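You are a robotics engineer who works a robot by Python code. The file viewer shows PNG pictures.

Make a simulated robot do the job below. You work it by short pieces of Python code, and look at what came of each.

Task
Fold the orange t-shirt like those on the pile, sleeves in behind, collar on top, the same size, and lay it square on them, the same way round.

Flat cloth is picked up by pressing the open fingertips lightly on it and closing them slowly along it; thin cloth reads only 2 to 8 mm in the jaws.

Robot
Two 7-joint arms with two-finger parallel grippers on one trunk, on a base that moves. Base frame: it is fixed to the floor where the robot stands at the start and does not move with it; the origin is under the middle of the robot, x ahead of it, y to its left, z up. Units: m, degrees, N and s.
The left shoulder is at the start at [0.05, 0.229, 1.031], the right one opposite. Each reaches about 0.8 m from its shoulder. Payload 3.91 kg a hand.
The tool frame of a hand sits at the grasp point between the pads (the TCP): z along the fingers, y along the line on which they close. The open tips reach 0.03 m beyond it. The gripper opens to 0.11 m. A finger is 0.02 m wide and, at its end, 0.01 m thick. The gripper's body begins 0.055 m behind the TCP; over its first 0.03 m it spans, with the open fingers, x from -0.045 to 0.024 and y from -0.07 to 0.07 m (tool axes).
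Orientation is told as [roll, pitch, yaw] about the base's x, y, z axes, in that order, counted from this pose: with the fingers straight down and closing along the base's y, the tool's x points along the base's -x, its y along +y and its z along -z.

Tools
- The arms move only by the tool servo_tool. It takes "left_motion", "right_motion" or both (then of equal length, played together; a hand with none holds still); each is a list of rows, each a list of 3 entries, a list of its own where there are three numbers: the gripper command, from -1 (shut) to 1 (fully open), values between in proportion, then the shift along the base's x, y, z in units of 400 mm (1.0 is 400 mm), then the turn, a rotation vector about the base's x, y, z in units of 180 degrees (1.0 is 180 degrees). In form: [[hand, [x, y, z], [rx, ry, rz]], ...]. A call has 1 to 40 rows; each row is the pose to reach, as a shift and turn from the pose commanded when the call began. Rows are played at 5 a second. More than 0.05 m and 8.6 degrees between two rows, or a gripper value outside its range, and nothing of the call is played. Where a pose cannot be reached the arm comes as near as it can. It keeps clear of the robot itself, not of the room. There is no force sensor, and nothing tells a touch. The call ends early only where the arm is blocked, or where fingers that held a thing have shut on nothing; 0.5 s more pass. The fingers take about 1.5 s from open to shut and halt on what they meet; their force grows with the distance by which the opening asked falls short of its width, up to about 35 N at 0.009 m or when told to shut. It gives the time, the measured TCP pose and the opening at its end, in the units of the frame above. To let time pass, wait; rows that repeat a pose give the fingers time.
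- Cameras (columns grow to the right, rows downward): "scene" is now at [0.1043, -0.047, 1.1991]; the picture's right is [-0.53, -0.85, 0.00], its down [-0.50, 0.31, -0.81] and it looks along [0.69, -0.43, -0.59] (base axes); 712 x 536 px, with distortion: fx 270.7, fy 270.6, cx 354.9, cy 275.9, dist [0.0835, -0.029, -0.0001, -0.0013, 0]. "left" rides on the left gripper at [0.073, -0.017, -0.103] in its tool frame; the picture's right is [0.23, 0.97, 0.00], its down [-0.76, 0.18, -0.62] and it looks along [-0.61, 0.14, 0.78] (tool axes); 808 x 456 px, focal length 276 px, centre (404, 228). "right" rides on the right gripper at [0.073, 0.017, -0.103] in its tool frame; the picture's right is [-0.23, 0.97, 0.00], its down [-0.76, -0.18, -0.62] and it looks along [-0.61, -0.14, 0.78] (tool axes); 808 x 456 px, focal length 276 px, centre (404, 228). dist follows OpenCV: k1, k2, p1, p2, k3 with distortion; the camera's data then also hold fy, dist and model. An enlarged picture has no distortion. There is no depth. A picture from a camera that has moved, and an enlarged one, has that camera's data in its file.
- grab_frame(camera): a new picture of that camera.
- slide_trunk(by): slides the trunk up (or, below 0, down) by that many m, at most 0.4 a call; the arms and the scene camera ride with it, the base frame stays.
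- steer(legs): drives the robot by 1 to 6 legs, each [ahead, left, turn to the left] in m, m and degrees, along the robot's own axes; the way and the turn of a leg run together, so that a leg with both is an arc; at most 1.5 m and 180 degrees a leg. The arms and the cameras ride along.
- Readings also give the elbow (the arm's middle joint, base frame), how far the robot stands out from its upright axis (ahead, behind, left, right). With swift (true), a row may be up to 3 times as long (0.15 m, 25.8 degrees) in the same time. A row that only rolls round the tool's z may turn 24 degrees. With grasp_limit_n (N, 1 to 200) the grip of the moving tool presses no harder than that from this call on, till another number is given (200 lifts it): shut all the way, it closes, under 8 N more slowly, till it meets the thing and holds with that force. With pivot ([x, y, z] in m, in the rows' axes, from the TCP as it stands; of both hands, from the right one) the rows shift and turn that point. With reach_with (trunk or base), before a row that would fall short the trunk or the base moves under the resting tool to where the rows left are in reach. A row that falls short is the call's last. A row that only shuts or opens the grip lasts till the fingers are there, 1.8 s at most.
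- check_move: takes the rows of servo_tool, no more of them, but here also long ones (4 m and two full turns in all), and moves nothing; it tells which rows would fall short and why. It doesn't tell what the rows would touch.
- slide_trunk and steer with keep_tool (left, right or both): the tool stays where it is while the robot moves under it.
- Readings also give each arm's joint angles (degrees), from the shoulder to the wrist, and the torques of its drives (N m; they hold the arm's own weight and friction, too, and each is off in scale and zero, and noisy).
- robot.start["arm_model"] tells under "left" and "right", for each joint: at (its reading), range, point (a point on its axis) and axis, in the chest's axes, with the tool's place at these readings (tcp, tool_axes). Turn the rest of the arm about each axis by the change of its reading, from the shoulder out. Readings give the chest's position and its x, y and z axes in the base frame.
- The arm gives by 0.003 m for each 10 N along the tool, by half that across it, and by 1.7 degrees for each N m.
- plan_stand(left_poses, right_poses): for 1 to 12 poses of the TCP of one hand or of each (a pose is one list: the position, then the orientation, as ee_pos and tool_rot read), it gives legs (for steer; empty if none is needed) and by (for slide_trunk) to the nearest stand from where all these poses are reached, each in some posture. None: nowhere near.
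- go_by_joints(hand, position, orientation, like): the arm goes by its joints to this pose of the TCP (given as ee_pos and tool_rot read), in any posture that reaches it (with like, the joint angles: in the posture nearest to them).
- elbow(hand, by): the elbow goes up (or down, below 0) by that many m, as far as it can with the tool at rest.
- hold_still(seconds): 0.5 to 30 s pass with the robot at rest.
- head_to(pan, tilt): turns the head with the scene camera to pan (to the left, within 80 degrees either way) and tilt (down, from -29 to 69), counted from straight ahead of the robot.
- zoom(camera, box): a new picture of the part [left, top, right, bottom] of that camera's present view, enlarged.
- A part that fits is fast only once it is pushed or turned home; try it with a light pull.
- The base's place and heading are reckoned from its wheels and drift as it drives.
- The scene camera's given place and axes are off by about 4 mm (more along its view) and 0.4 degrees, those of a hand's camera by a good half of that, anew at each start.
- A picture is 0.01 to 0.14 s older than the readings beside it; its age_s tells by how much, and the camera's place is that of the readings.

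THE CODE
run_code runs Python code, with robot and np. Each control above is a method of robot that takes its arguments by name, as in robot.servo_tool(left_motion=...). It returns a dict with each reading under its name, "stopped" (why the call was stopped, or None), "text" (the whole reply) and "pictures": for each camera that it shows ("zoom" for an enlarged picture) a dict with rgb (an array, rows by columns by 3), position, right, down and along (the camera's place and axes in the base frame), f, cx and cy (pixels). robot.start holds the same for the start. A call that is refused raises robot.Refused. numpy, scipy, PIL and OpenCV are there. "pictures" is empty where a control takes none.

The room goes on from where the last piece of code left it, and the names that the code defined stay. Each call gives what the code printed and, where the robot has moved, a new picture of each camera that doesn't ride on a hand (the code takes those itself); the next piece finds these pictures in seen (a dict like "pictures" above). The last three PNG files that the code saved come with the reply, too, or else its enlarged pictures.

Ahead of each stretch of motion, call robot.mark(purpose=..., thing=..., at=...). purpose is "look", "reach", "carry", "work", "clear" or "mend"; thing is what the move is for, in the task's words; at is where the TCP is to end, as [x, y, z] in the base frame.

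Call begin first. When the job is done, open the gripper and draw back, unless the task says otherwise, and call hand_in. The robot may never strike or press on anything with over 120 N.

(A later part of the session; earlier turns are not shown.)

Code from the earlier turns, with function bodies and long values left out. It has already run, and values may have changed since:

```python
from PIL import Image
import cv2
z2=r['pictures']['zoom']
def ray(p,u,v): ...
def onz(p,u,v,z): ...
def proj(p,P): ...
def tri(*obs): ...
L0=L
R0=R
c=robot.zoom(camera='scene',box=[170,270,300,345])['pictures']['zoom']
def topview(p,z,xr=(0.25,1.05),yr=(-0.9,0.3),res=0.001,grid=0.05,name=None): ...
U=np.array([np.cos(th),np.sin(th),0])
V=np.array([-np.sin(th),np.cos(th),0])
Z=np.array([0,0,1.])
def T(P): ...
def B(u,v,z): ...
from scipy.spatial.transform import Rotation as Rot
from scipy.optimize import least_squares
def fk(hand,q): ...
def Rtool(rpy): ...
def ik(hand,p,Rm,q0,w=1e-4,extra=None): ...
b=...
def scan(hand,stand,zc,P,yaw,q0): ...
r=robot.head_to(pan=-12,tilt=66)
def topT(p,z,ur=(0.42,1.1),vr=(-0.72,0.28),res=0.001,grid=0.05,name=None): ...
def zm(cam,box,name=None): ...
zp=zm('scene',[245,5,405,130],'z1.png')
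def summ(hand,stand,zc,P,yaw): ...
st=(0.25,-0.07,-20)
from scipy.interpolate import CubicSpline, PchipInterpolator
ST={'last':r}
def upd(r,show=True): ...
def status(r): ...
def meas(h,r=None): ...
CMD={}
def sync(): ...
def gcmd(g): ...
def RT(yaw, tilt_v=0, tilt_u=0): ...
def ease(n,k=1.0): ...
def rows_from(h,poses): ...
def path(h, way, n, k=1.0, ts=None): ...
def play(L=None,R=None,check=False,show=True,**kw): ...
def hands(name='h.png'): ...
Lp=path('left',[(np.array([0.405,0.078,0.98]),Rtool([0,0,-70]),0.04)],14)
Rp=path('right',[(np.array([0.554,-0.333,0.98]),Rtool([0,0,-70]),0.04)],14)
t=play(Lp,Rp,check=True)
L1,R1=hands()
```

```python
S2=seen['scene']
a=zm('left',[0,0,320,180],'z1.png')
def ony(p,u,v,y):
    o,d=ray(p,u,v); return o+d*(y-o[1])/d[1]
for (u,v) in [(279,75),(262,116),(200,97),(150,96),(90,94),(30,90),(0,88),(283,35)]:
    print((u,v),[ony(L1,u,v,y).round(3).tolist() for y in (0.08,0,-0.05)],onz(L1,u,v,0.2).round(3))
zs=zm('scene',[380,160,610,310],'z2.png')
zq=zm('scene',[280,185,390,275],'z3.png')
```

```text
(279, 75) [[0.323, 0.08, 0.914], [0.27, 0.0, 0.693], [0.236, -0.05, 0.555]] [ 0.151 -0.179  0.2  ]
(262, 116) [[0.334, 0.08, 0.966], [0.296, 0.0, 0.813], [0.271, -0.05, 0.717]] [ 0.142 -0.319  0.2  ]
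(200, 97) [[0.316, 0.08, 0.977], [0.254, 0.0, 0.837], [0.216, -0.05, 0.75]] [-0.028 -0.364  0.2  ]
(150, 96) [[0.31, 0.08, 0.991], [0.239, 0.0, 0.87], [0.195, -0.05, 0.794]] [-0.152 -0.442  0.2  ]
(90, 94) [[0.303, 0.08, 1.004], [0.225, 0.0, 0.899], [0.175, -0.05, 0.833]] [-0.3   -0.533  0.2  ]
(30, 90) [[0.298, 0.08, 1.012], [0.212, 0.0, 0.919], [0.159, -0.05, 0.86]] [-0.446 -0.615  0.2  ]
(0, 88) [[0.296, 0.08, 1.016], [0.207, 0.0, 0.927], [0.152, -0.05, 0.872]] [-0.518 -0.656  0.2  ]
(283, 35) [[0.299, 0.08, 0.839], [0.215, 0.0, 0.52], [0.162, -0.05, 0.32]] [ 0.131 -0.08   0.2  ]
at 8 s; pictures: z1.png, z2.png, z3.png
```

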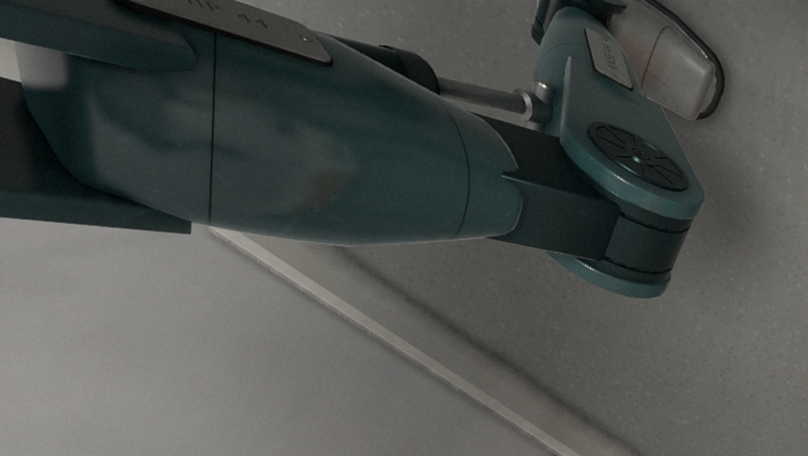

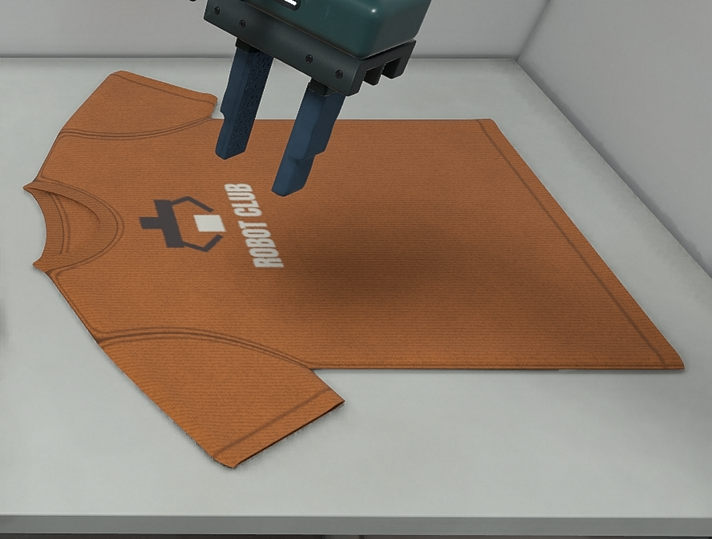

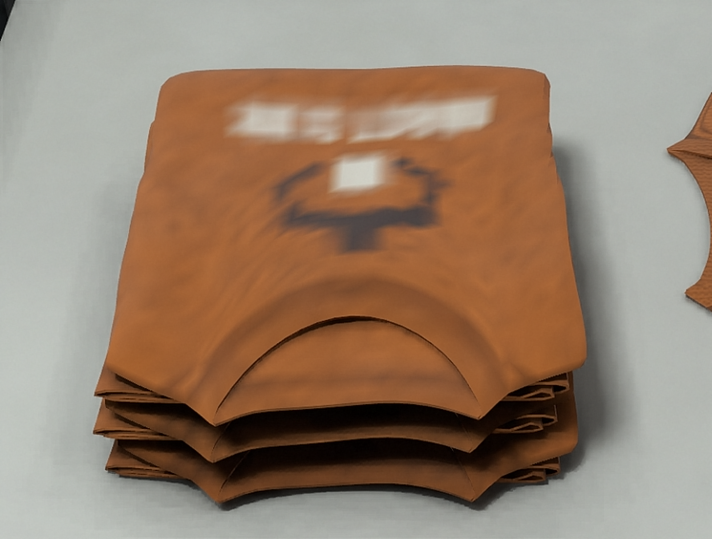

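```python
def triT(*o):
    P,e=tri(*o); return T(P).round(4),e
print('slv out',triT((zs,233,467),(R1,288,511-456)))
print('slv in',triT((zs,344,402),(R1,334,625-456)))
print('neckF',triT((zs,24,187),(R1,686,503-456)))
print('slvF out',triT((zs,120,71),(R1,729,670-456)))
print('square',triT((zs,210,223),(R1,523,640-456)))
print('slv out 2',triT((zs,233,467),(z2,311,464),(R1,288,511-456),(L0,134,40),(R0,455,609-456)))
print('pile nl',triT((zq,216,423),(zp,228,403),(b,513,277),(c,196,294)))
print('pile nr',triT((zq,481,419),(zp,491,398),(b,247,189),(c,508,219)))
print('pile sq',triT((zq,359,174),(zp,365,156)))
print('pile cornerL',triT((zq,106,368),(zp,117,342),(c,50,262)))
print('pile cornerR',triT((zq,586,362),(zp,596,342),(c,615,143)))
for k,(u,v) in {'hemN':(685,368),'hemF':(493,119),'pitN':(313,369),'pitF':(212,118),'neckN':(33,265),'neckF':(24,187),'slvN':(233,467),'slvF':(120,71),'wallcorner':(517,58)}.items(): print(k,T(onz(zs,u,v,0.79)).round(3))
for z in (0.785,):
    A=topT(zs,z,ur=(0.45,1.07),vr=(-0.62,-0.05),grid=0); Bm=topT(R1,z,ur=(0.45,1.07),vr=(-0.62,-0.05),grid=0)
    Image.fromarray(cv2.addWeighted(A,.5,Bm,.5,0)).save('t.png')
```

```text
slv out (array([ 0.4929, -0.2125,  0.7818]), [0.0055, 0.0055])
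slv in (array([ 0.5553, -0.3142,  0.7804]), [0.0038, 0.0038])
neckF (array([ 0.8223, -0.089 ,  0.7974]), [0.0063, 0.0063])
slvF out (array([ 0.9504, -0.1912,  0.8496]), [0.0079, 0.0079])
square (array([ 0.7833, -0.2601,  0.7788]), [0.0062, 0.0062])
slv out 2 (array([ 0.4896, -0.211 ,  0.7851]), [0.0053, 0.0068, 0.0072, 0.0024, 0.007])
Traceback (most recent call last):
  File "code10", line 10, in <module>
    print('pile nl',triT((zq,216,423),(zp,228,403),(b,513,277),(c,196,294)))
                    ~~~~^^^^^^^^^^^^^^^^^^^^^^^^^^^^^^^^^^^^^^^^^^^^^^^^^^^
  File "code10", line 3, in triT
    P,e=tri(*o); return T(P).round(4),e
        ~~~^^^^
  File "code2", line 19, in tri
    o,d=ray(p,u,v);M=np.eye(3)-np.outer(d,d);A+=M;b+=M@o;rs.append((o,M))
        ~~~^^^^^^^
  File "code2", line 6, in ray
    else: xy=[(u-p['cx'])/p['f'],(v-p['cy'])/p['f']]
                 ~^^^^^^
IndexError: only integers, slices (`:`), ellipsis (`...`), numpy.newaxis (`None`) and integer or boolean arrays are valid indices
at 8 s; pictures: none, as the robot has not moved
```

```python
robot.mark(purpose='reach',thing='orange t-shirt',at=B(0.66,-0.135,0.98).tolist())
r=upd(robot.steer(legs=[[0.266,-0.048,-32]])); sync()
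print(r['text'])
L2,R2=hands()
```

```text
t 9.9 stopped None base [0.243, -0.118, -31.9] chest z 1.1322
  left uvz [ 0.67   -0.1297  0.9812] rot [0.2, -0.1, -101.8] gap 0.0402 elbow [0.69  0.17  1.187] q [101.9, 30.0, -96.4, 108.9, 99.4, -86.3, 8.1]
  right uvz [ 0.6701 -0.5669  0.9805] rot [0.0, 0.1, -101.8] gap 0.0402 elbow [ 0.374 -0.56   1.219] q [114.0, 42.8, -124.5, 72.3, -67.7, 79.2, -88.1]
time: 9.9
left_ee_pos: [0.6284, -0.2662, 0.9812]
left_tool_rot: [0.2, -0.1, -101.8]
left_finger_gap: 0.0402
left_joint angles: [101.9, 30.0, -96.4, 108.9, 99.4, -86.3, 8.1]
left_joint torques: [11.31, -0.35, 8.02, -0.72, 0.14, 0.27, 0.09]
left_elbow: [0.7108, 0.0231, 1.187]
right_ee_pos: [0.5376, -0.6938, 0.9805]
right_tool_rot: [0.0, 0.1, -101.8]
right_finger_gap: 0.0402
right_joint angles: [114.0, 42.8, -124.5, 72.3, -67.7, 79.2, -88.1]
right_joint torques: [14.88, -2.74, 4.83, -2.15, 0.11, 0.04, 0.0]
right_elbow: [0.2491, -0.625, 1.2189]
trunk travel left (down, up): [-0.352, 0.151]
robot x, y, heading: [0.243, -0.118, -31.9]
stands out: [0.61, 0.3, 0.43, 0.5]
chest position: [0.2432, -0.1183, 1.1322]
chest axes: [[0.8488, -0.5288, -0.0002], [0.5288, 0.8488, -0.0001], [0.0002, 0.0, 1.0]]
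head pan, tilt: [-12.0, 48.0]
at 10 s; pictures: scene, h.png
```

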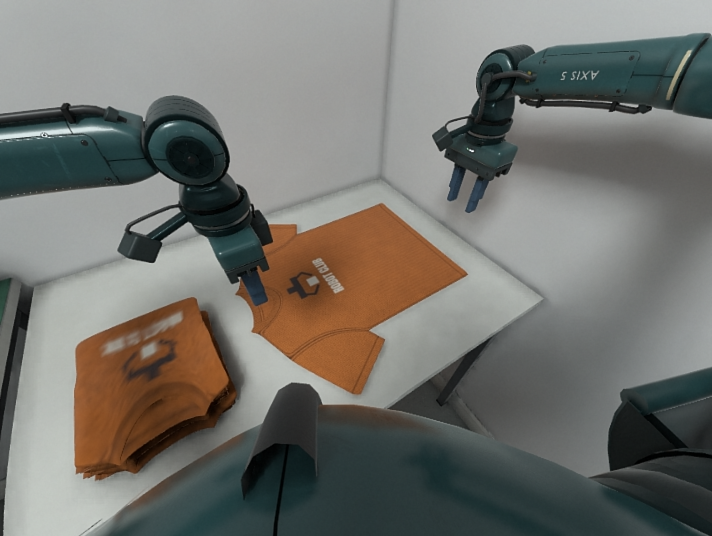

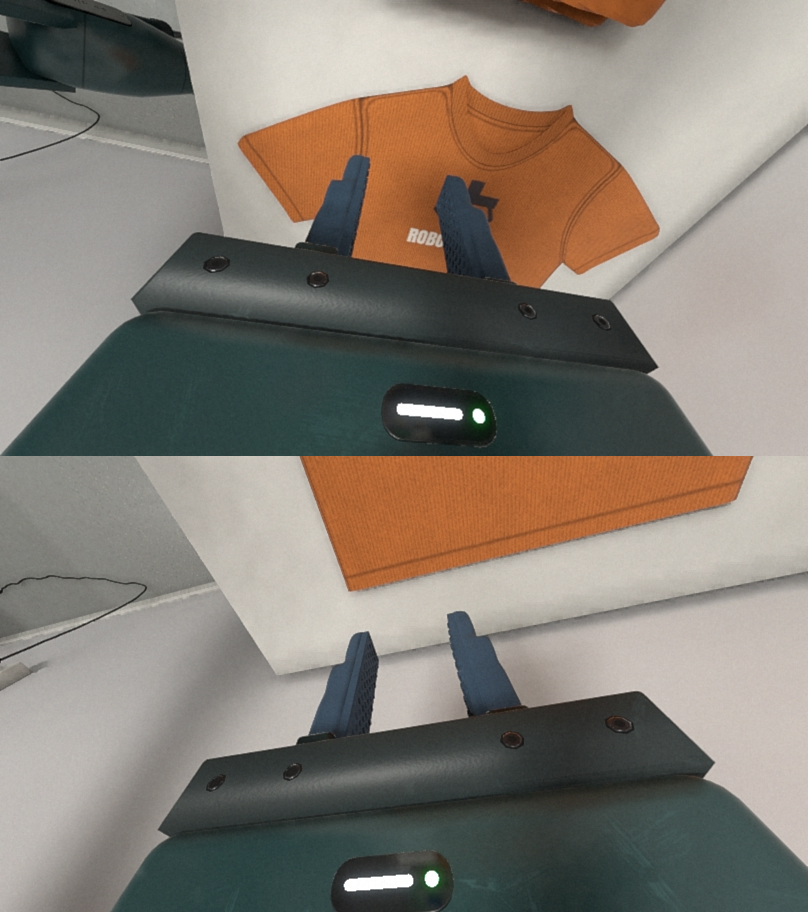

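```python
S3=seen['scene']
zs3=zm('scene',[220,190,490,400],'z1.png')
zl2=zm('left',[225,50,675,300],'z2.png')
zr2=zm('right',[250,0,770,240],'z3.png')
```

```text
at 10 s; pictures: z1.png, z2.png, z3.png
```

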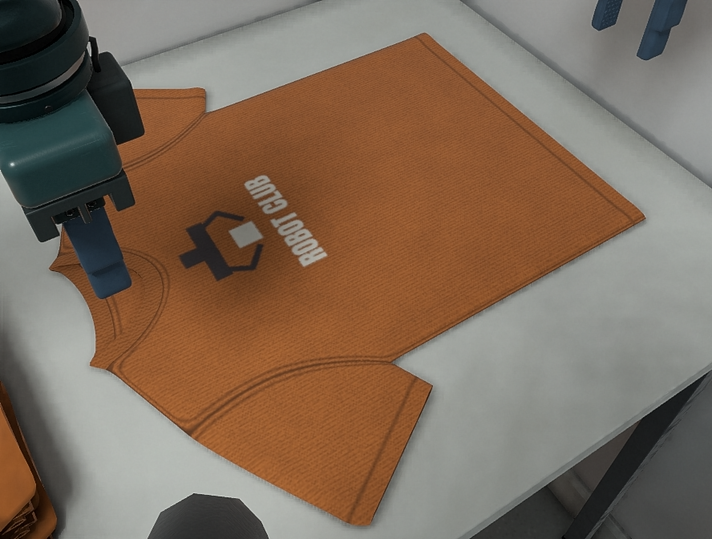

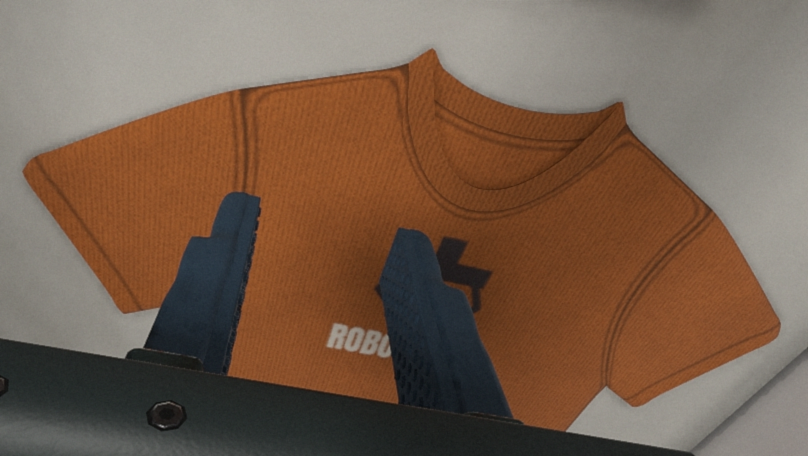

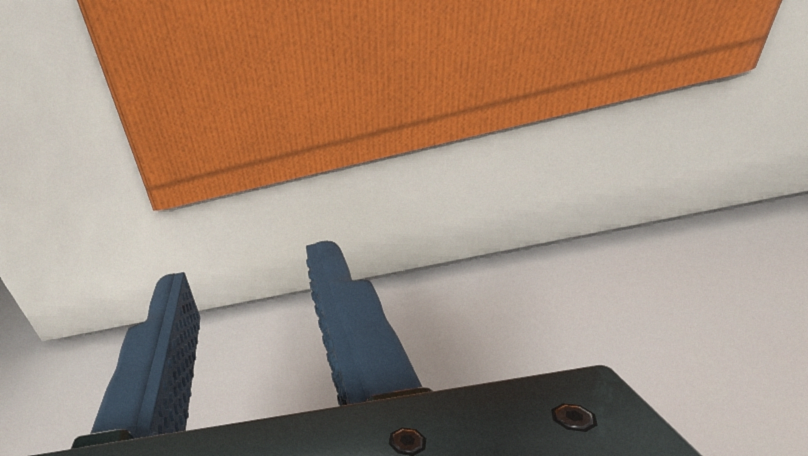

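```python
OBS=[ # pic, cam, stand, {name:(u,v)}
(z2,'scene',0,{'slvNo':(311,464),'slvNi':(394,377),'pitN':(359,357),'hemN':(651,287),'hemF':(442,131),'pitF':(210,168),'neckF':(44,255),'neckN':(68,321),'sq':(231,252),'shN':(149,378)}),
(zs,'scene',0,{'slvNo':(233,467),'slvNi':(344,402),'pitN':(313,369),'hemN':(685,368),'hemF':(493,119),'pitF':(212,118),'neckF':(24,187),'neckN':(33,265),'sq':(210,223),'shN':(98,342)}),
(L0,'left',0,{'slvNo':(134,40),'slvNi':(29,54),'pitN':(56,93),'sq':(118,218)}),
(R0,'right',0,{'slvNo':(455,153),'slvNi':(392,189),'pitN':(402,206),'hemN':(237,208)}),
(R1,'right',0,{'slvNo':(288,55),'slvNi':(334,169),'neckF':(686,47),'sq':(523,184)}),
(zs3,'scene',1,{'slvNo':(370,526),'slvNi':(433,386),'pitN':(393,361),'hemN':(646,217),'hemF':(425,33),'pitF':(206,113),'neckF':(50,268),'neckN':(91,365),'sq':(246,235),'shN':(192,436)}),
(zl2,'left',1,{'slvNo':(24,171),'slvNi':(123,313),'pitF':(606,385),'neckF':(622,101),'neckN':(433,48),'shN':(241,89)}),
(zr2,'right',1,{'hemN':(156,211),'hemF':(755,69)}),
]
names=sorted({k for o in OBS for k in o[3]})
def corr(p,c,odo=None):
    q=dict(p); Rc=np.stack([p['right'],p['down'],p['along']],1)
    pos=np.array(p['position'])+Rc@c[:3]; Rc=Rc@Rot.from_rotvec(c[3:6]).as_matrix()
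    if odo is not None:
        Ro=Rot.from_euler('z',odo[2]).as_matrix(); c0=np.array([0.243,-0.118,0]); pos=Ro@(pos-c0)+c0+np.array([odo[0],odo[1],0]); Rc=Ro@Rc
    q['position']=pos; q['right'],q['down'],q['along']=Rc.T; return q
ci={'scene':0,'left':6,'right':12}
def res(x):
    out=[]; z=x[21]; 
    for p,cam,stn,d in OBS:
        q=corr(p,x[ci[cam]:ci[cam]+6],x[18:21] if stn==0 else None)
        for k,uv in d.items():
            i=names.index(k); P=np.r_[x[22+2*i:24+2*i],z]
            out+=list((proj(q,P)[0]-uv)/p['f']*275/0.8)
    out+=list(x[0:3]/0.004)+list(x[3:6]/0.005)+list(x[6:9]/0.0035)+list(x[9:12]/0.004)+list(x[12:15]/0.0035)+list(x[15:18]/0.004)+list(x[18:21]/[0.008,0.008,0.015])
    return np.array(out)
x0=np.r_[np.zeros(21),0.79,np.concatenate([onz(zs,*OBS[1][3][k],0.79)[:2] for k in names])]
sol=least_squares(res,x0,x_scale=0.01); x=sol.x
print('rms',np.sqrt(np.mean(sol.fun**2)),'z',x[21],'sd',np.sqrt(np.linalg.inv(sol.jac.T@sol.jac)[21,21]))
CAL={k:x[v:v+6] for k,v in ci.items()}; print({k:v.round(4) for k,v in CAL.items()},x[18:21].round(4))
PT={k:T(np.r_[x[22+2*i:24+2*i],x[21]]) for i,k in enumerate(names)}
for k in names: print(k,PT[k].round(4))
ODO0=x[18:21]
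def C(p,cam='scene'): return corr(p,CAL[cam])
topT(C(S3),x[21],name='t.png');
```

```text
rms 0.7752366113689427 z 0.7881727341170972 sd 0.0021701201836358203
{'scene': array([-0.0019, -0.0054,  0.0039, -0.0032, -0.0027,  0.0008]), 'left': array([-0.0039,  0.0013, -0.0012,  0.0014,  0.0109, -0.008 ]), 'right': array([-0.0061,  0.0029,  0.0067,  0.0042, -0.0027,  0.0032])} [ 0.0049 -0.0058  0.0094]
hemF [ 0.9602 -0.5889  0.7882]
hemN [ 0.5994 -0.588   0.7882]
neckF [ 0.8349 -0.0902  0.7882]
neckN [ 0.7201 -0.0912  0.7882]
pitF [ 0.9619 -0.296   0.7882]
pitN [ 0.5967 -0.2981  0.7882]
shN [ 0.6236 -0.136   0.7882]
slvNi [ 0.561  -0.3131  0.7882]
slvNo [ 0.4999 -0.2141  0.7882]
sq [ 0.7786 -0.2572  0.7882]
at 10 s; pictures: t.png
```

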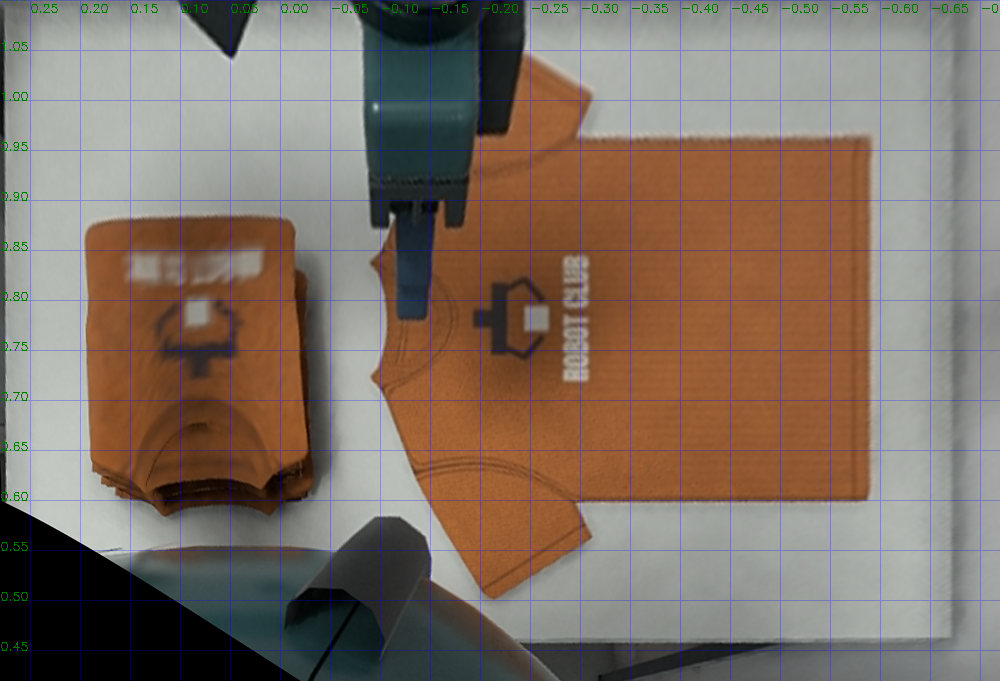

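```python
def tq(r=None):
    r=r or ST['last']; print('  tqL',r['left_joint torques'],'tqR',r['right_joint torques'])
robot.mark(purpose='reach',thing='orange t-shirt',at=B(0.679,-0.135,0.818).tolist())
Lp=path('left',[(B(0.679,-0.135,0.829),RT(-90),0.04)],8)
Rp=path('right',[(B(0.680,-0.574,0.829),RT(-90),0.04)],8)
play(Lp,Rp); tq()
L3,R3=hands()
for p,n in ((L3,'left'),(R3,'right')):
    print(n,proj(C(p,n),[B(*PT[k]) for k in ('neckN','shN','hemN')]).round(0).tolist())
zl3=zm('left',[250,90,560,265],'z1.png'); zr3=zm('right',[250,90,560,265],'z2.png')
```

```text
t 12.1 stopped None base [0.2435, -0.1183, -31.9] chest z 1.134
  left uvz [ 0.6787 -0.1355  0.8288] rot [0.2, -0.1, -101.8] gap 0.0402 elbow [0.697 0.151 1.11 ] q [86.4, 26.7, -106.9, 102.9, 82.2, -72.6, 8.0]
  right uvz [ 0.6806 -0.5743  0.8286] rot [0.1, 0.2, -101.9] gap 0.0402 elbow [ 0.405 -0.555  1.139] q [93.6, 39.2, -121.8, 63.5, -72.9, 65.1, -90.4]
  tqL [11.34, -0.58, 7.64, 0.98, 0.11, 0.28, 0.08] tqR [15.79, -0.21, 4.42, -1.63, 0.06, 0.05, 0.04]
left [[508.0, 115.0], [311.0, 153.0], [284.0, 422.0]]
right [[530.0, 1017.0], [804.0, 1190.0], [294.0, 215.0]]
at 12 s; pictures: scene, h.png, z1.png, z2.png
```

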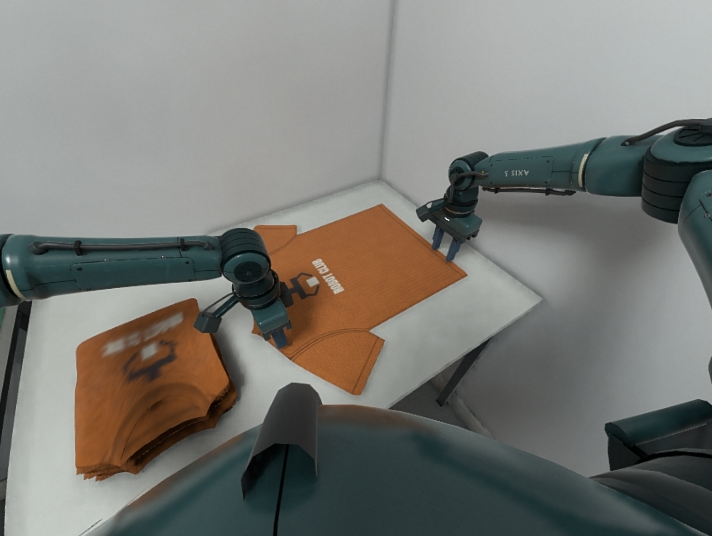

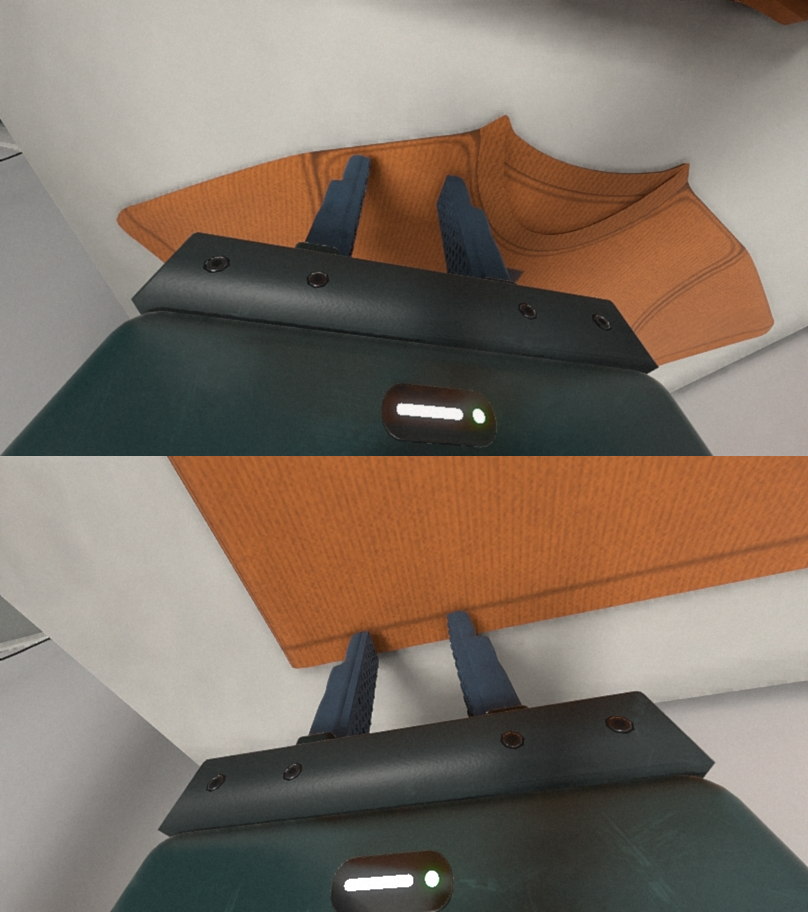

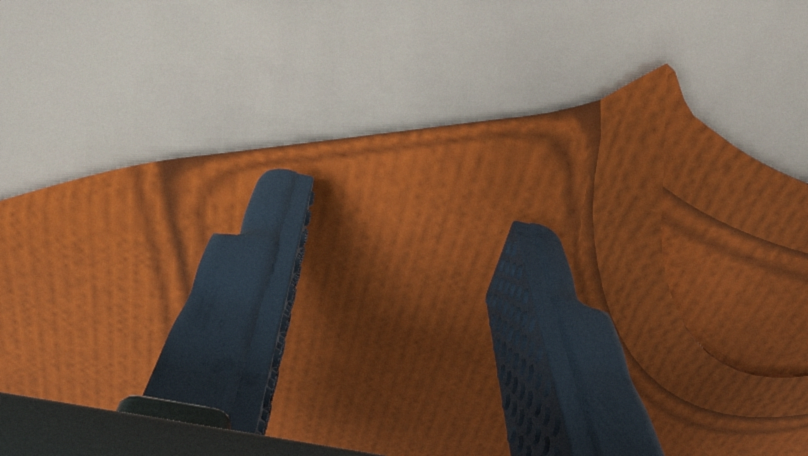

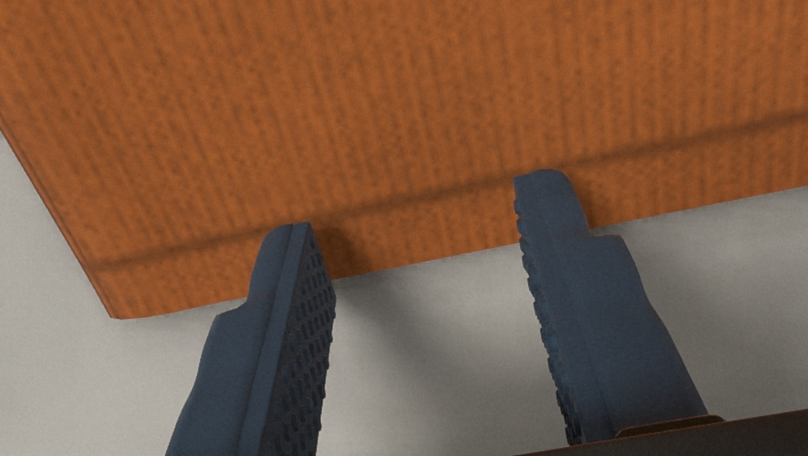

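```python
def jac(h,q):
    J=np.zeros((3,7)); p0=fk(h,q)[0]
    for i in range(7):
        d=np.array(q,float); d[i]+=0.1; J[:,i]=(fk(h,d)[0]-p0)/np.radians(0.1)
    return J
def tqs(n=6):
    A={'left':[],'right':[]}
    for i in range(n):
        r=robot.grab_frame(camera='left')
        for h in A:
            if h+'_joint torques' in r: A[h].append(r[h+'_joint torques'])
    return {h:np.mean(A[h],0) if A[h] else np.array(ST['last'][h+'_joint torques']) for h in A}
def fz(t0,t1):
    o={}
    for h in ('left','right'):
        Jz=jac(h,ST['last'][h+'_joint angles'])[2]; d=t1[h]-t0[h]; o[h]=round(float(-(Jz@d)/(Jz@Jz)),1)
    return o
t0=tqs(); print(t0)
Lp=path('left',[(B(0.679,-0.135,0.816),RT(-90),0.04)],4)
Rp=path('right',[(B(0.680,-0.574,0.816),RT(-90),0.04)],4)
play(Lp,Rp); tq(); t1=tqs(); print(fz(t0,t1))
```

```text
{'left': array([11.34, -0.58,  7.64,  0.98,  0.11,  0.28,  0.08]), 'right': array([15.79, -0.21,  4.42, -1.63,  0.06,  0.05,  0.04])}
t 13.1 stopped None base [0.2435, -0.1183, -31.9] chest z 1.1341
  left uvz [ 0.6787 -0.1353  0.8162] rot [0.2, -0.1, -101.9] gap 0.0402 elbow [0.696 0.149 1.103] q [85.0, 26.3, -107.6, 102.0, 80.9, -71.6, 7.9]
  right uvz [ 0.6806 -0.5743  0.8168] rot [0.1, 0.2, -101.9] gap 0.0402 elbow [ 0.408 -0.553  1.132] q [92.0, 38.6, -121.7, 62.3, -73.1, 64.0, -90.8]
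  tqL [11.39, -1.31, 7.82, 0.53, 0.12, 0.35, 0.13] tqR [14.83, -0.38, 4.23, -1.06, 0.11, -0.03, 0.0]
{'left': -0.3, 'right': 1.8}
at 13 s; pictures: scene
```

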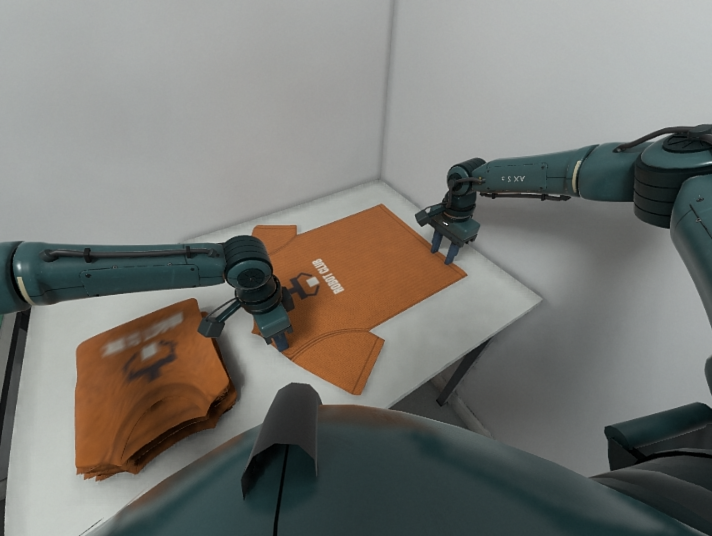

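```python
Lp=path('left',[(B(0.679,-0.135,0.813),RT(-90),0.04)],1)
Rp=path('right',[(B(0.680,-0.574,0.8147),RT(-90),0.04)],1)
play(Lp,Rp); tq(); t1=tqs(1); print(fz(t0,t1))
zl3=zm('left',[250,90,560,265],'z1.png'); zr3=zm('right',[250,90,560,265],'z2.png')
```

```text
t 13.6 stopped None base [0.2435, -0.1183, -31.9] chest z 1.1342
  left uvz [ 0.6789 -0.1354  0.8147] rot [0.3, -0.2, -101.8] gap 0.0402 elbow [0.696 0.149 1.102] q [84.8, 26.3, -107.6, 101.9, 80.6, -71.4, 8.0]
  right uvz [ 0.6804 -0.5745  0.8164] rot [0.2, 0.2, -101.8] gap 0.0402 elbow [ 0.408 -0.553  1.132] q [91.9, 38.6, -121.7, 62.2, -73.1, 63.9, -90.9]
  tqL [9.87, -1.27, 6.73, 0.8, 0.12, 0.37, 0.16] tqR [13.47, 0.83, 3.35, -1.72, 0.12, 0.01, -0.02]
{'left': 3.6, 'right': 4.4}
at 14 s; pictures: scene, z1.png, z2.png
```

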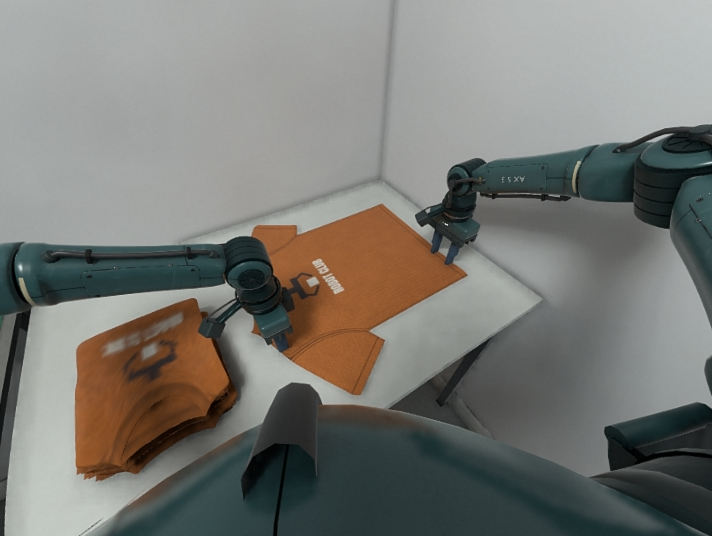

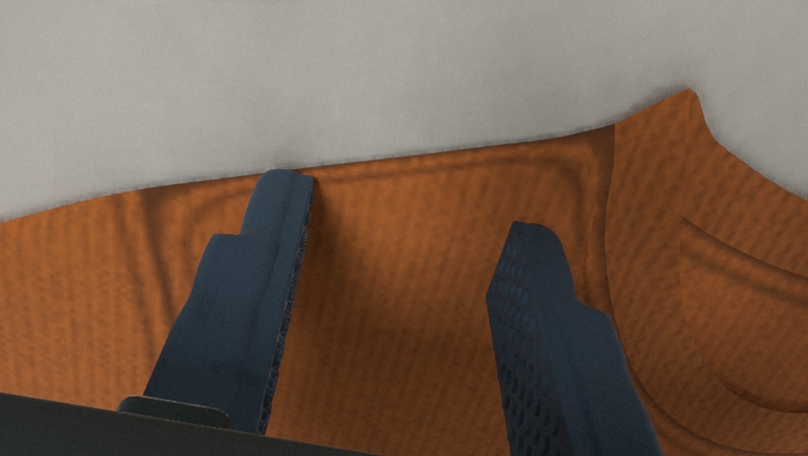

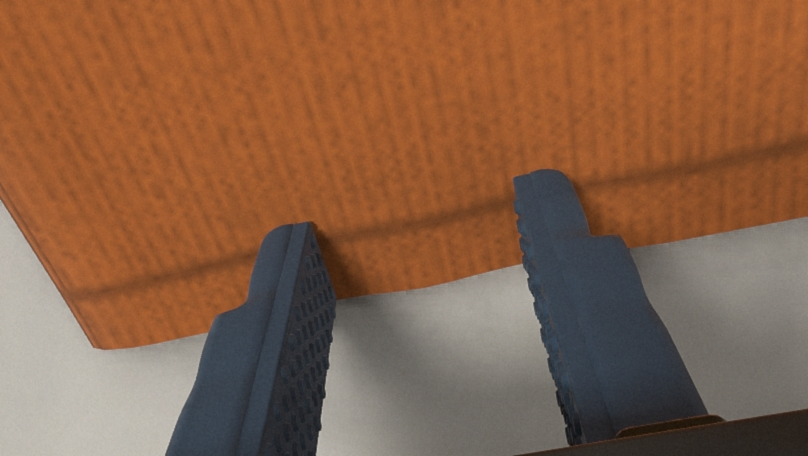

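```python
def grip(gs,hs=('left','right'),**kw):
    a={h:[(CMD[h][0],CMD[h][1],g) for g in gs] for h in hs}
    return play(a.get('left'),a.get('right'),**kw)
robot.mark(purpose='work',thing='orange t-shirt',at=B(0.679,-0.135,0.815).tolist())
grip([0.035,0.03,0.025,0.02,0.015,0.01,0.005,0.0]); tq()
L4,R4=hands()
zl3=zm('left',[250,90,560,265],'z1.png'); zr3=zm('right',[250,90,560,265],'z2.png')
```

```text
t 35.3 stopped None base [0.2435, -0.1183, -31.9] chest z 1.134
  left uvz [ 0.6793 -0.1362  0.8149] rot [-0.1, -0.2, -101.9] gap 0.0055 elbow [0.697 0.148 1.101] q [84.7, 26.2, -107.4, 101.4, 81.2, -71.6, 7.4]
  right uvz [ 0.6803 -0.5741  0.8164] rot [0.0, 0.0, -101.9] gap 0.0055 elbow [ 0.409 -0.553  1.132] q [91.9, 38.5, -121.7, 62.3, -73.3, 64.1, -90.6]
  tqL [9.45, -0.58, 6.34, 1.33, 0.33, 0.19, 0.12] tqR [13.71, -0.13, 3.39, -1.24, 0.18, 0.02, -0.01]
at 35 s; pictures: scene, h.png, z1.png, z2.png
```

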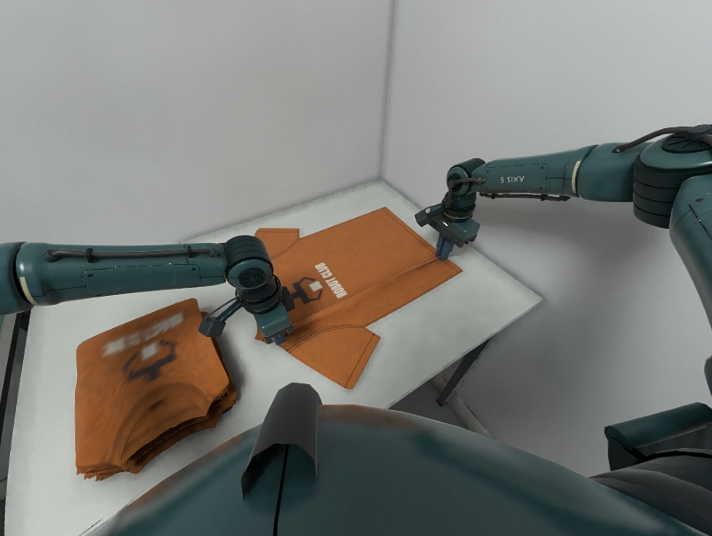

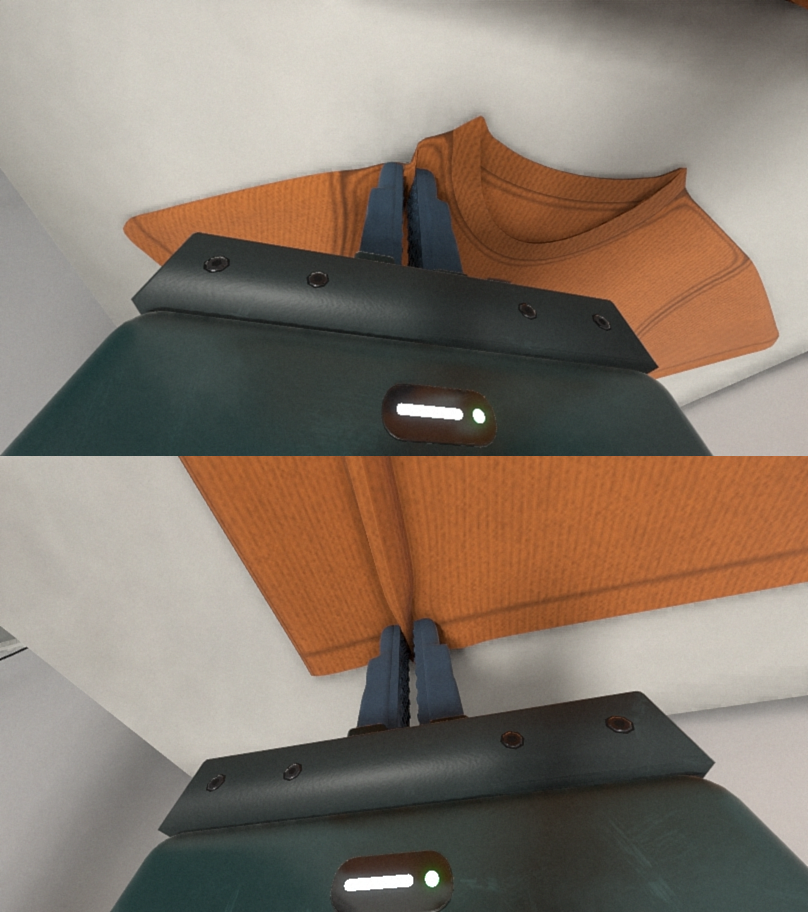

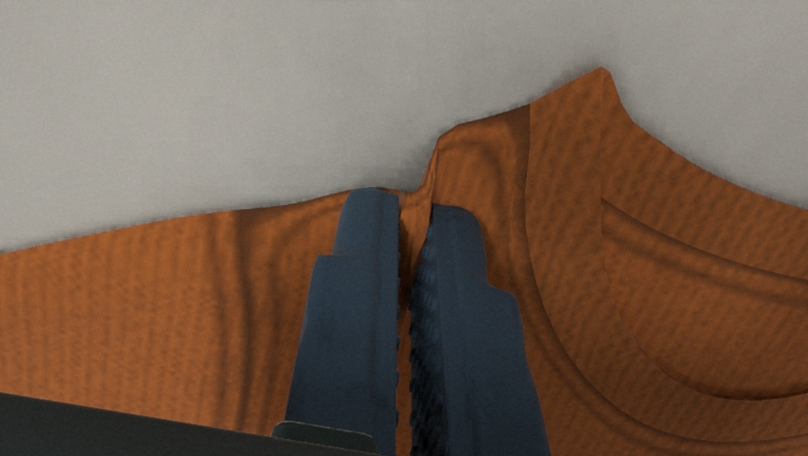

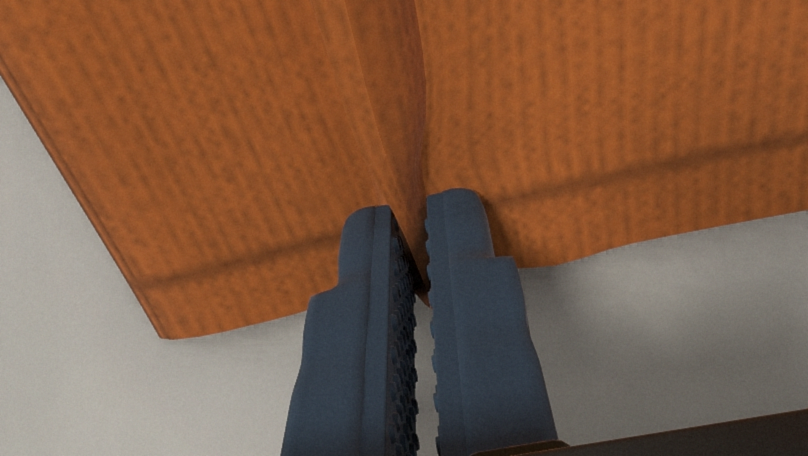

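```python
DZ={'left':0.815,'right':0.8166}
def line(ways,n,vL,vR,k=1.0,g=0.0,du=0.001,**kw):
    # ways: (u,h,tilt)
    out=[]
    for h,v,d in (('left',vL,0),('right',vR,du)):
        w=[]
        for u,hh,tl in ways:
            Rm=RT(-90,tl); tip=B(u+d,v,DZ[h]-0.03+hh); w.append((tip-Rm[:,2]*0.03,Rm,g))
        out.append(path(h,w,n,k))
    return out
robot.mark(purpose='work',thing='orange t-shirt',at=B(0.76,-0.134,1.025).tolist())
Lp,Rp=line([(0.688,0.06,0),(0.72,0.15,0),(0.755,0.21,0)],14,-0.1335,-0.5755)
t=play(Lp,Rp,check=True)
if 'short' not in t: play(Lp,Rp); tq()
L5,R5=hands()
z5=zm('scene',[200,130,520,400],'z1.png')
```

```text
every row is in reach
t 39.1 stopped None base [0.2435, -0.1183, -31.9] chest z 1.1317
  left uvz [ 0.7547 -0.1329  1.0249] rot [-0.3, -0.1, -102.0] gap 0.0035 elbow [0.69  0.16  1.199] q [104.2, 28.2, -94.7, 89.6, 102.8, -92.1, -8.9]
  right uvz [ 0.7562 -0.576   1.0262] rot [-0.1, 0.1, -101.7] gap 0.0055 elbow [ 0.47  -0.486  1.197] q [104.5, 21.2, -115.6, 29.7, -65.9, 92.2, -104.4]
  tqL [12.78, -0.81, 8.04, -0.74, 0.12, 0.09, 0.07] tqR [17.71, 0.03, 2.52, -2.72, -0.06, -0.02, 0.02]
at 39 s; pictures: scene, h.png, z1.png
```

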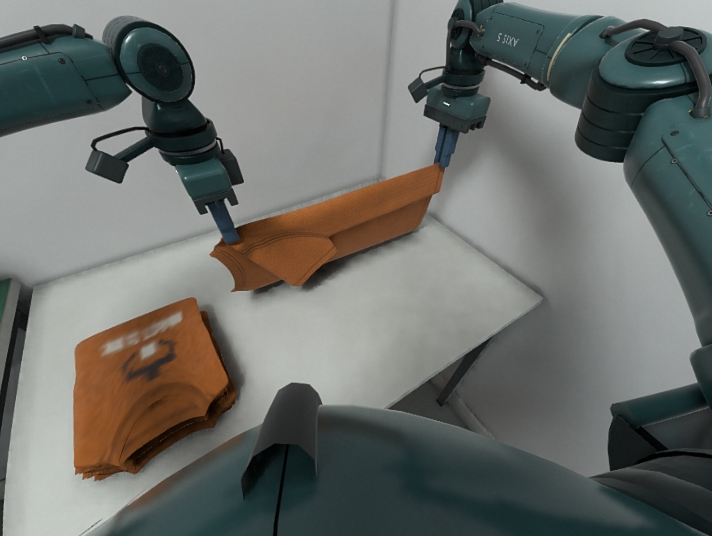

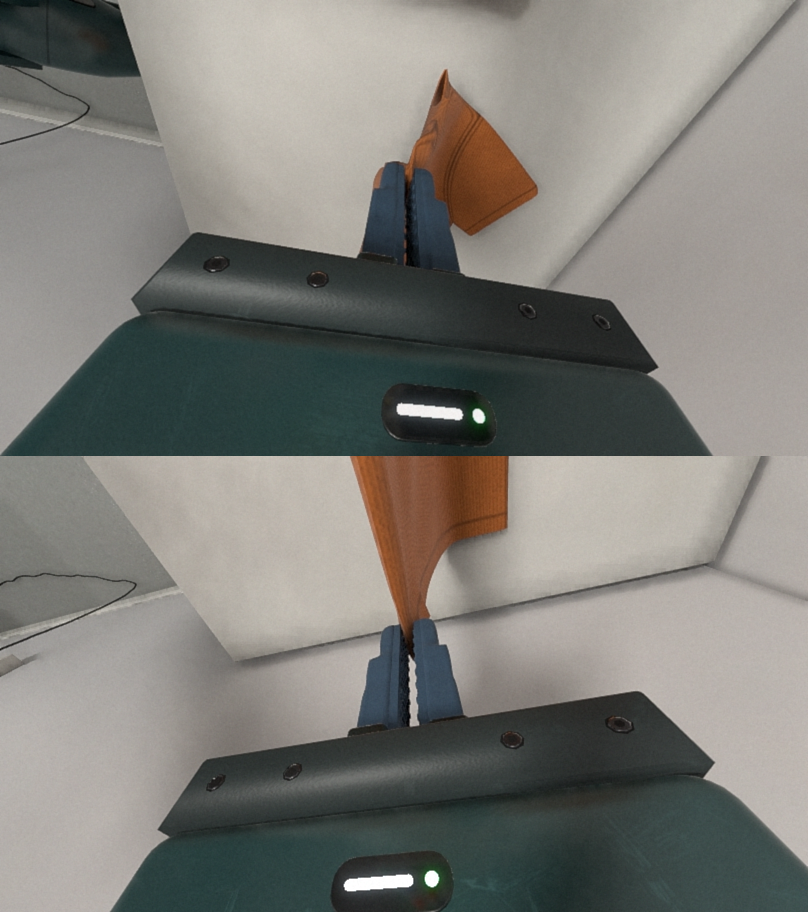

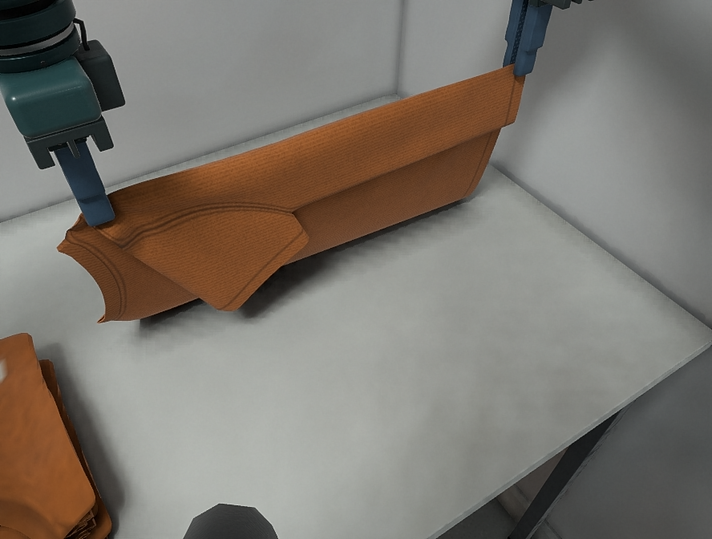

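```python
def onv(p,u,v,vv):
    o,d=ray(p,u,v); return T(o+d*(vv-o@V)/(d@V)).round(3)
def onu(p,u,v,uu):
    o,d=ray(p,u,v); return T(o+d*(uu-o@U)/(d@U)).round(3)
q=C(z5)
print('tip',onv(q,233,311,-0.214),onu(q,233,311,0.75),'slv in',onv(q,309,238,-0.313),'pit',onv(q,294,211,-0.298),'hem',onv(q,515,123,-0.588),onu(q,515,123,0.75))
print('ridge',[onu(q,*p,0.755) for p in [(110,195),(220,165),(300,137),(400,102),(510,66)]])
zl3=zm('left',[300,50,580,260],'z1.png'); zr3=zm('right',[280,0,580,220],'z2.png')
```

```text
tip [ 0.747 -0.214  0.83 ] [ 0.75  -0.215  0.826] slv in [ 0.752 -0.313  0.883] pit [ 0.751 -0.298  0.927] hem [ 0.747 -0.588  0.934] [ 0.75  -0.592  0.931]
ridge [array([ 0.755, -0.143,  1.01 ]), array([ 0.755, -0.235,  1.004]), array([ 0.755, -0.313,  1.005]), array([ 0.755, -0.423,  1.006]), array([ 0.755, -0.567,  1.004])]
at 39 s; pictures: z1.png, z2.png
```

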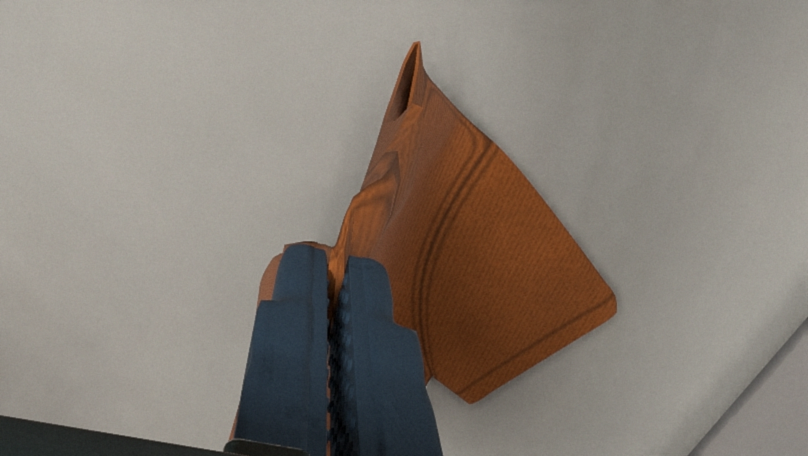

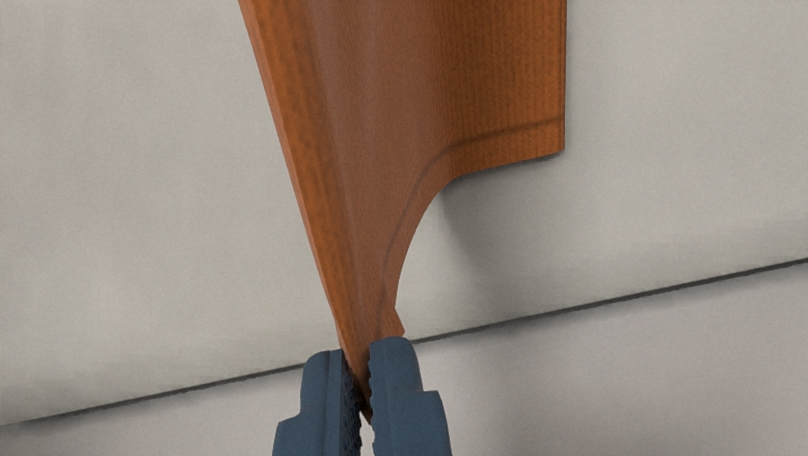

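```python
robot.mark(purpose='work',thing='orange t-shirt',at=B(0.54,-0.134,0.826).tolist())
Lp,Rp=line([(0.735,0.178,0),(0.69,0.15,-3),(0.63,0.10,-9),(0.585,0.055,-15),(0.55,0.012,-20)],20,-0.1338,-0.5752,k=0.8)
t=play(Lp,Rp,check=True)
if 'short' not in t: play(Lp,Rp); tq()
L6,R6=hands()
z6=zm('scene',[200,200,520,440],'z1.png')
```

```text
every row is in reach
t 43.8 stopped None base [0.2435, -0.1183, -31.9] chest z 1.1318
  left uvz [ 0.5388 -0.1335  0.8255] rot [20.1, 0.0, -102.1] gap 0.0035 elbow [0.687 0.051 1.109] q [87.5, 7.8, -116.3, 127.1, 59.2, -87.0, 55.3]
  right uvz [ 0.54   -0.5756  0.8266] rot [20.2, 0.0, -102.0] gap 0.0051 elbow [ 0.204 -0.607  1.131] q [97.7, 78.5, -122.8, 108.2, -102.0, 45.8, -76.2]
  tqL [8.51, -1.36, 6.89, 1.36, 0.12, -0.09, 0.04] tqR [8.0, -0.85, 5.03, 0.3, 0.01, -0.32, 0.05]
at 44 s; pictures: scene, h.png, z1.png
```

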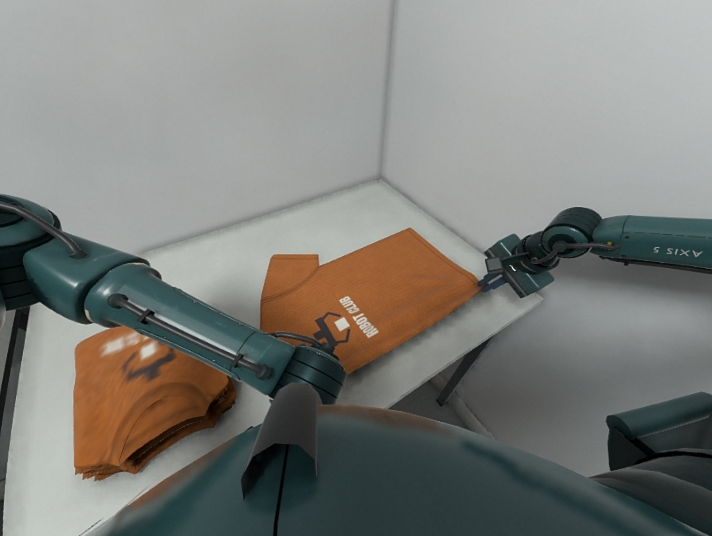

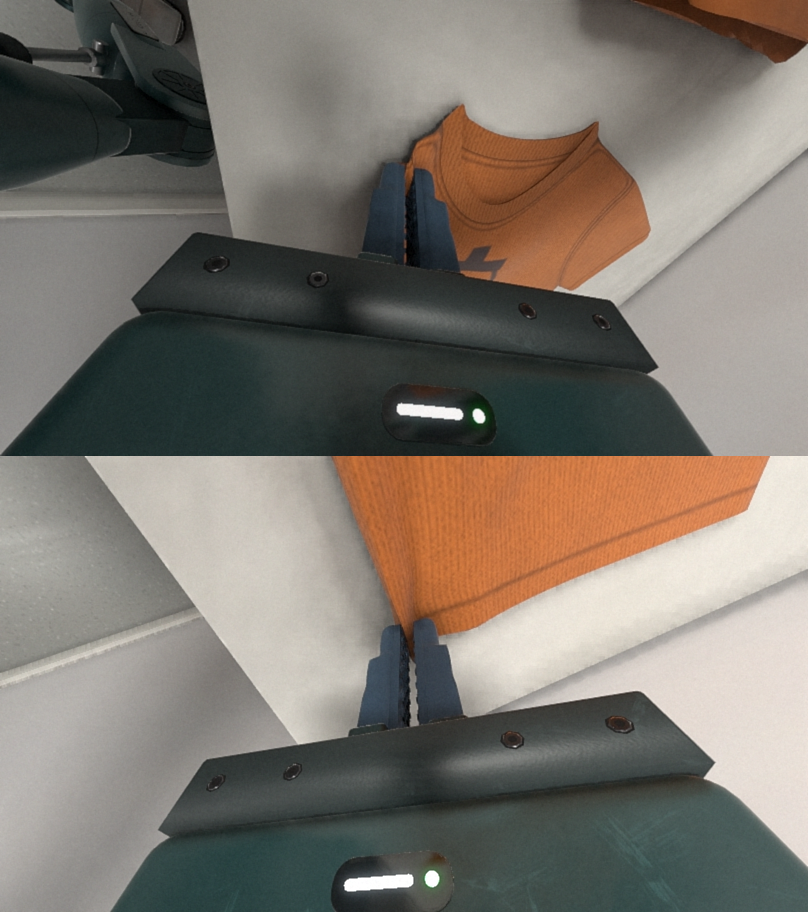

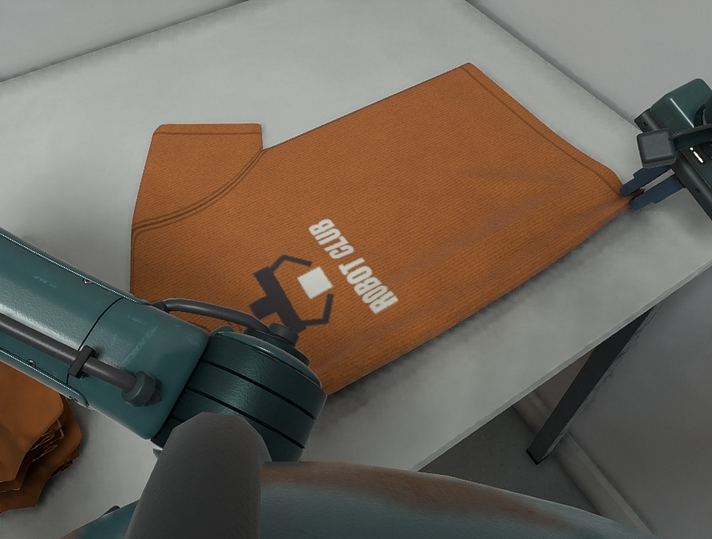

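```python
robot.mark(purpose='clear',thing='orange t-shirt',at=B(0.53,-0.134,0.87).tolist())
grip([0.024],show=False)
Lp,Rp=line([(0.538,0.045,-18)],4,-0.1338,-0.5752,g=0.028,k=0.5)
play(Lp,Rp,show=False)
robot.mark(purpose='reach',thing='orange t-shirt',at=B(0.735,-0.134,0.88).tolist())
Lp,Rp=line([(0.6,0.09,-10),(0.735,0.075,0)],9,-0.1338,-0.574,g=0.04)
play(Lp,Rp); tq()
L7,R7=hands()
z7=zm('scene',[200,200,520,440],'z1.png')
topT(C(z7),0.79,ur=(0.45,1.0),vr=(-0.68,0),res=0.0007,name='t.png');
```

```text
t 48.3 stopped None base [0.2435, -0.1183, -31.9] chest z 1.132
  left uvz [ 0.735  -0.1336  0.8898] rot [-0.1, 0.0, -102.3] gap 0.0386 elbow [0.697 0.158 1.138] q [92.0, 28.3, -102.1, 95.2, 90.9, -78.7, -3.7]
  right uvz [ 0.7354 -0.5738  0.8911] rot [0.0, -0.1, -101.9] gap 0.041 elbow [ 0.446 -0.523  1.141] q [93.3, 30.1, -111.9, 46.3, -73.8, 77.5, -96.2]
  tqL [12.6, -0.82, 8.41, 0.11, 0.15, 0.12, 0.09] tqR [17.36, 0.45, 3.5, -1.29, 0.01, -0.04, 0.02]
at 48 s; pictures: scene, h.png, z1.png, t.png
```

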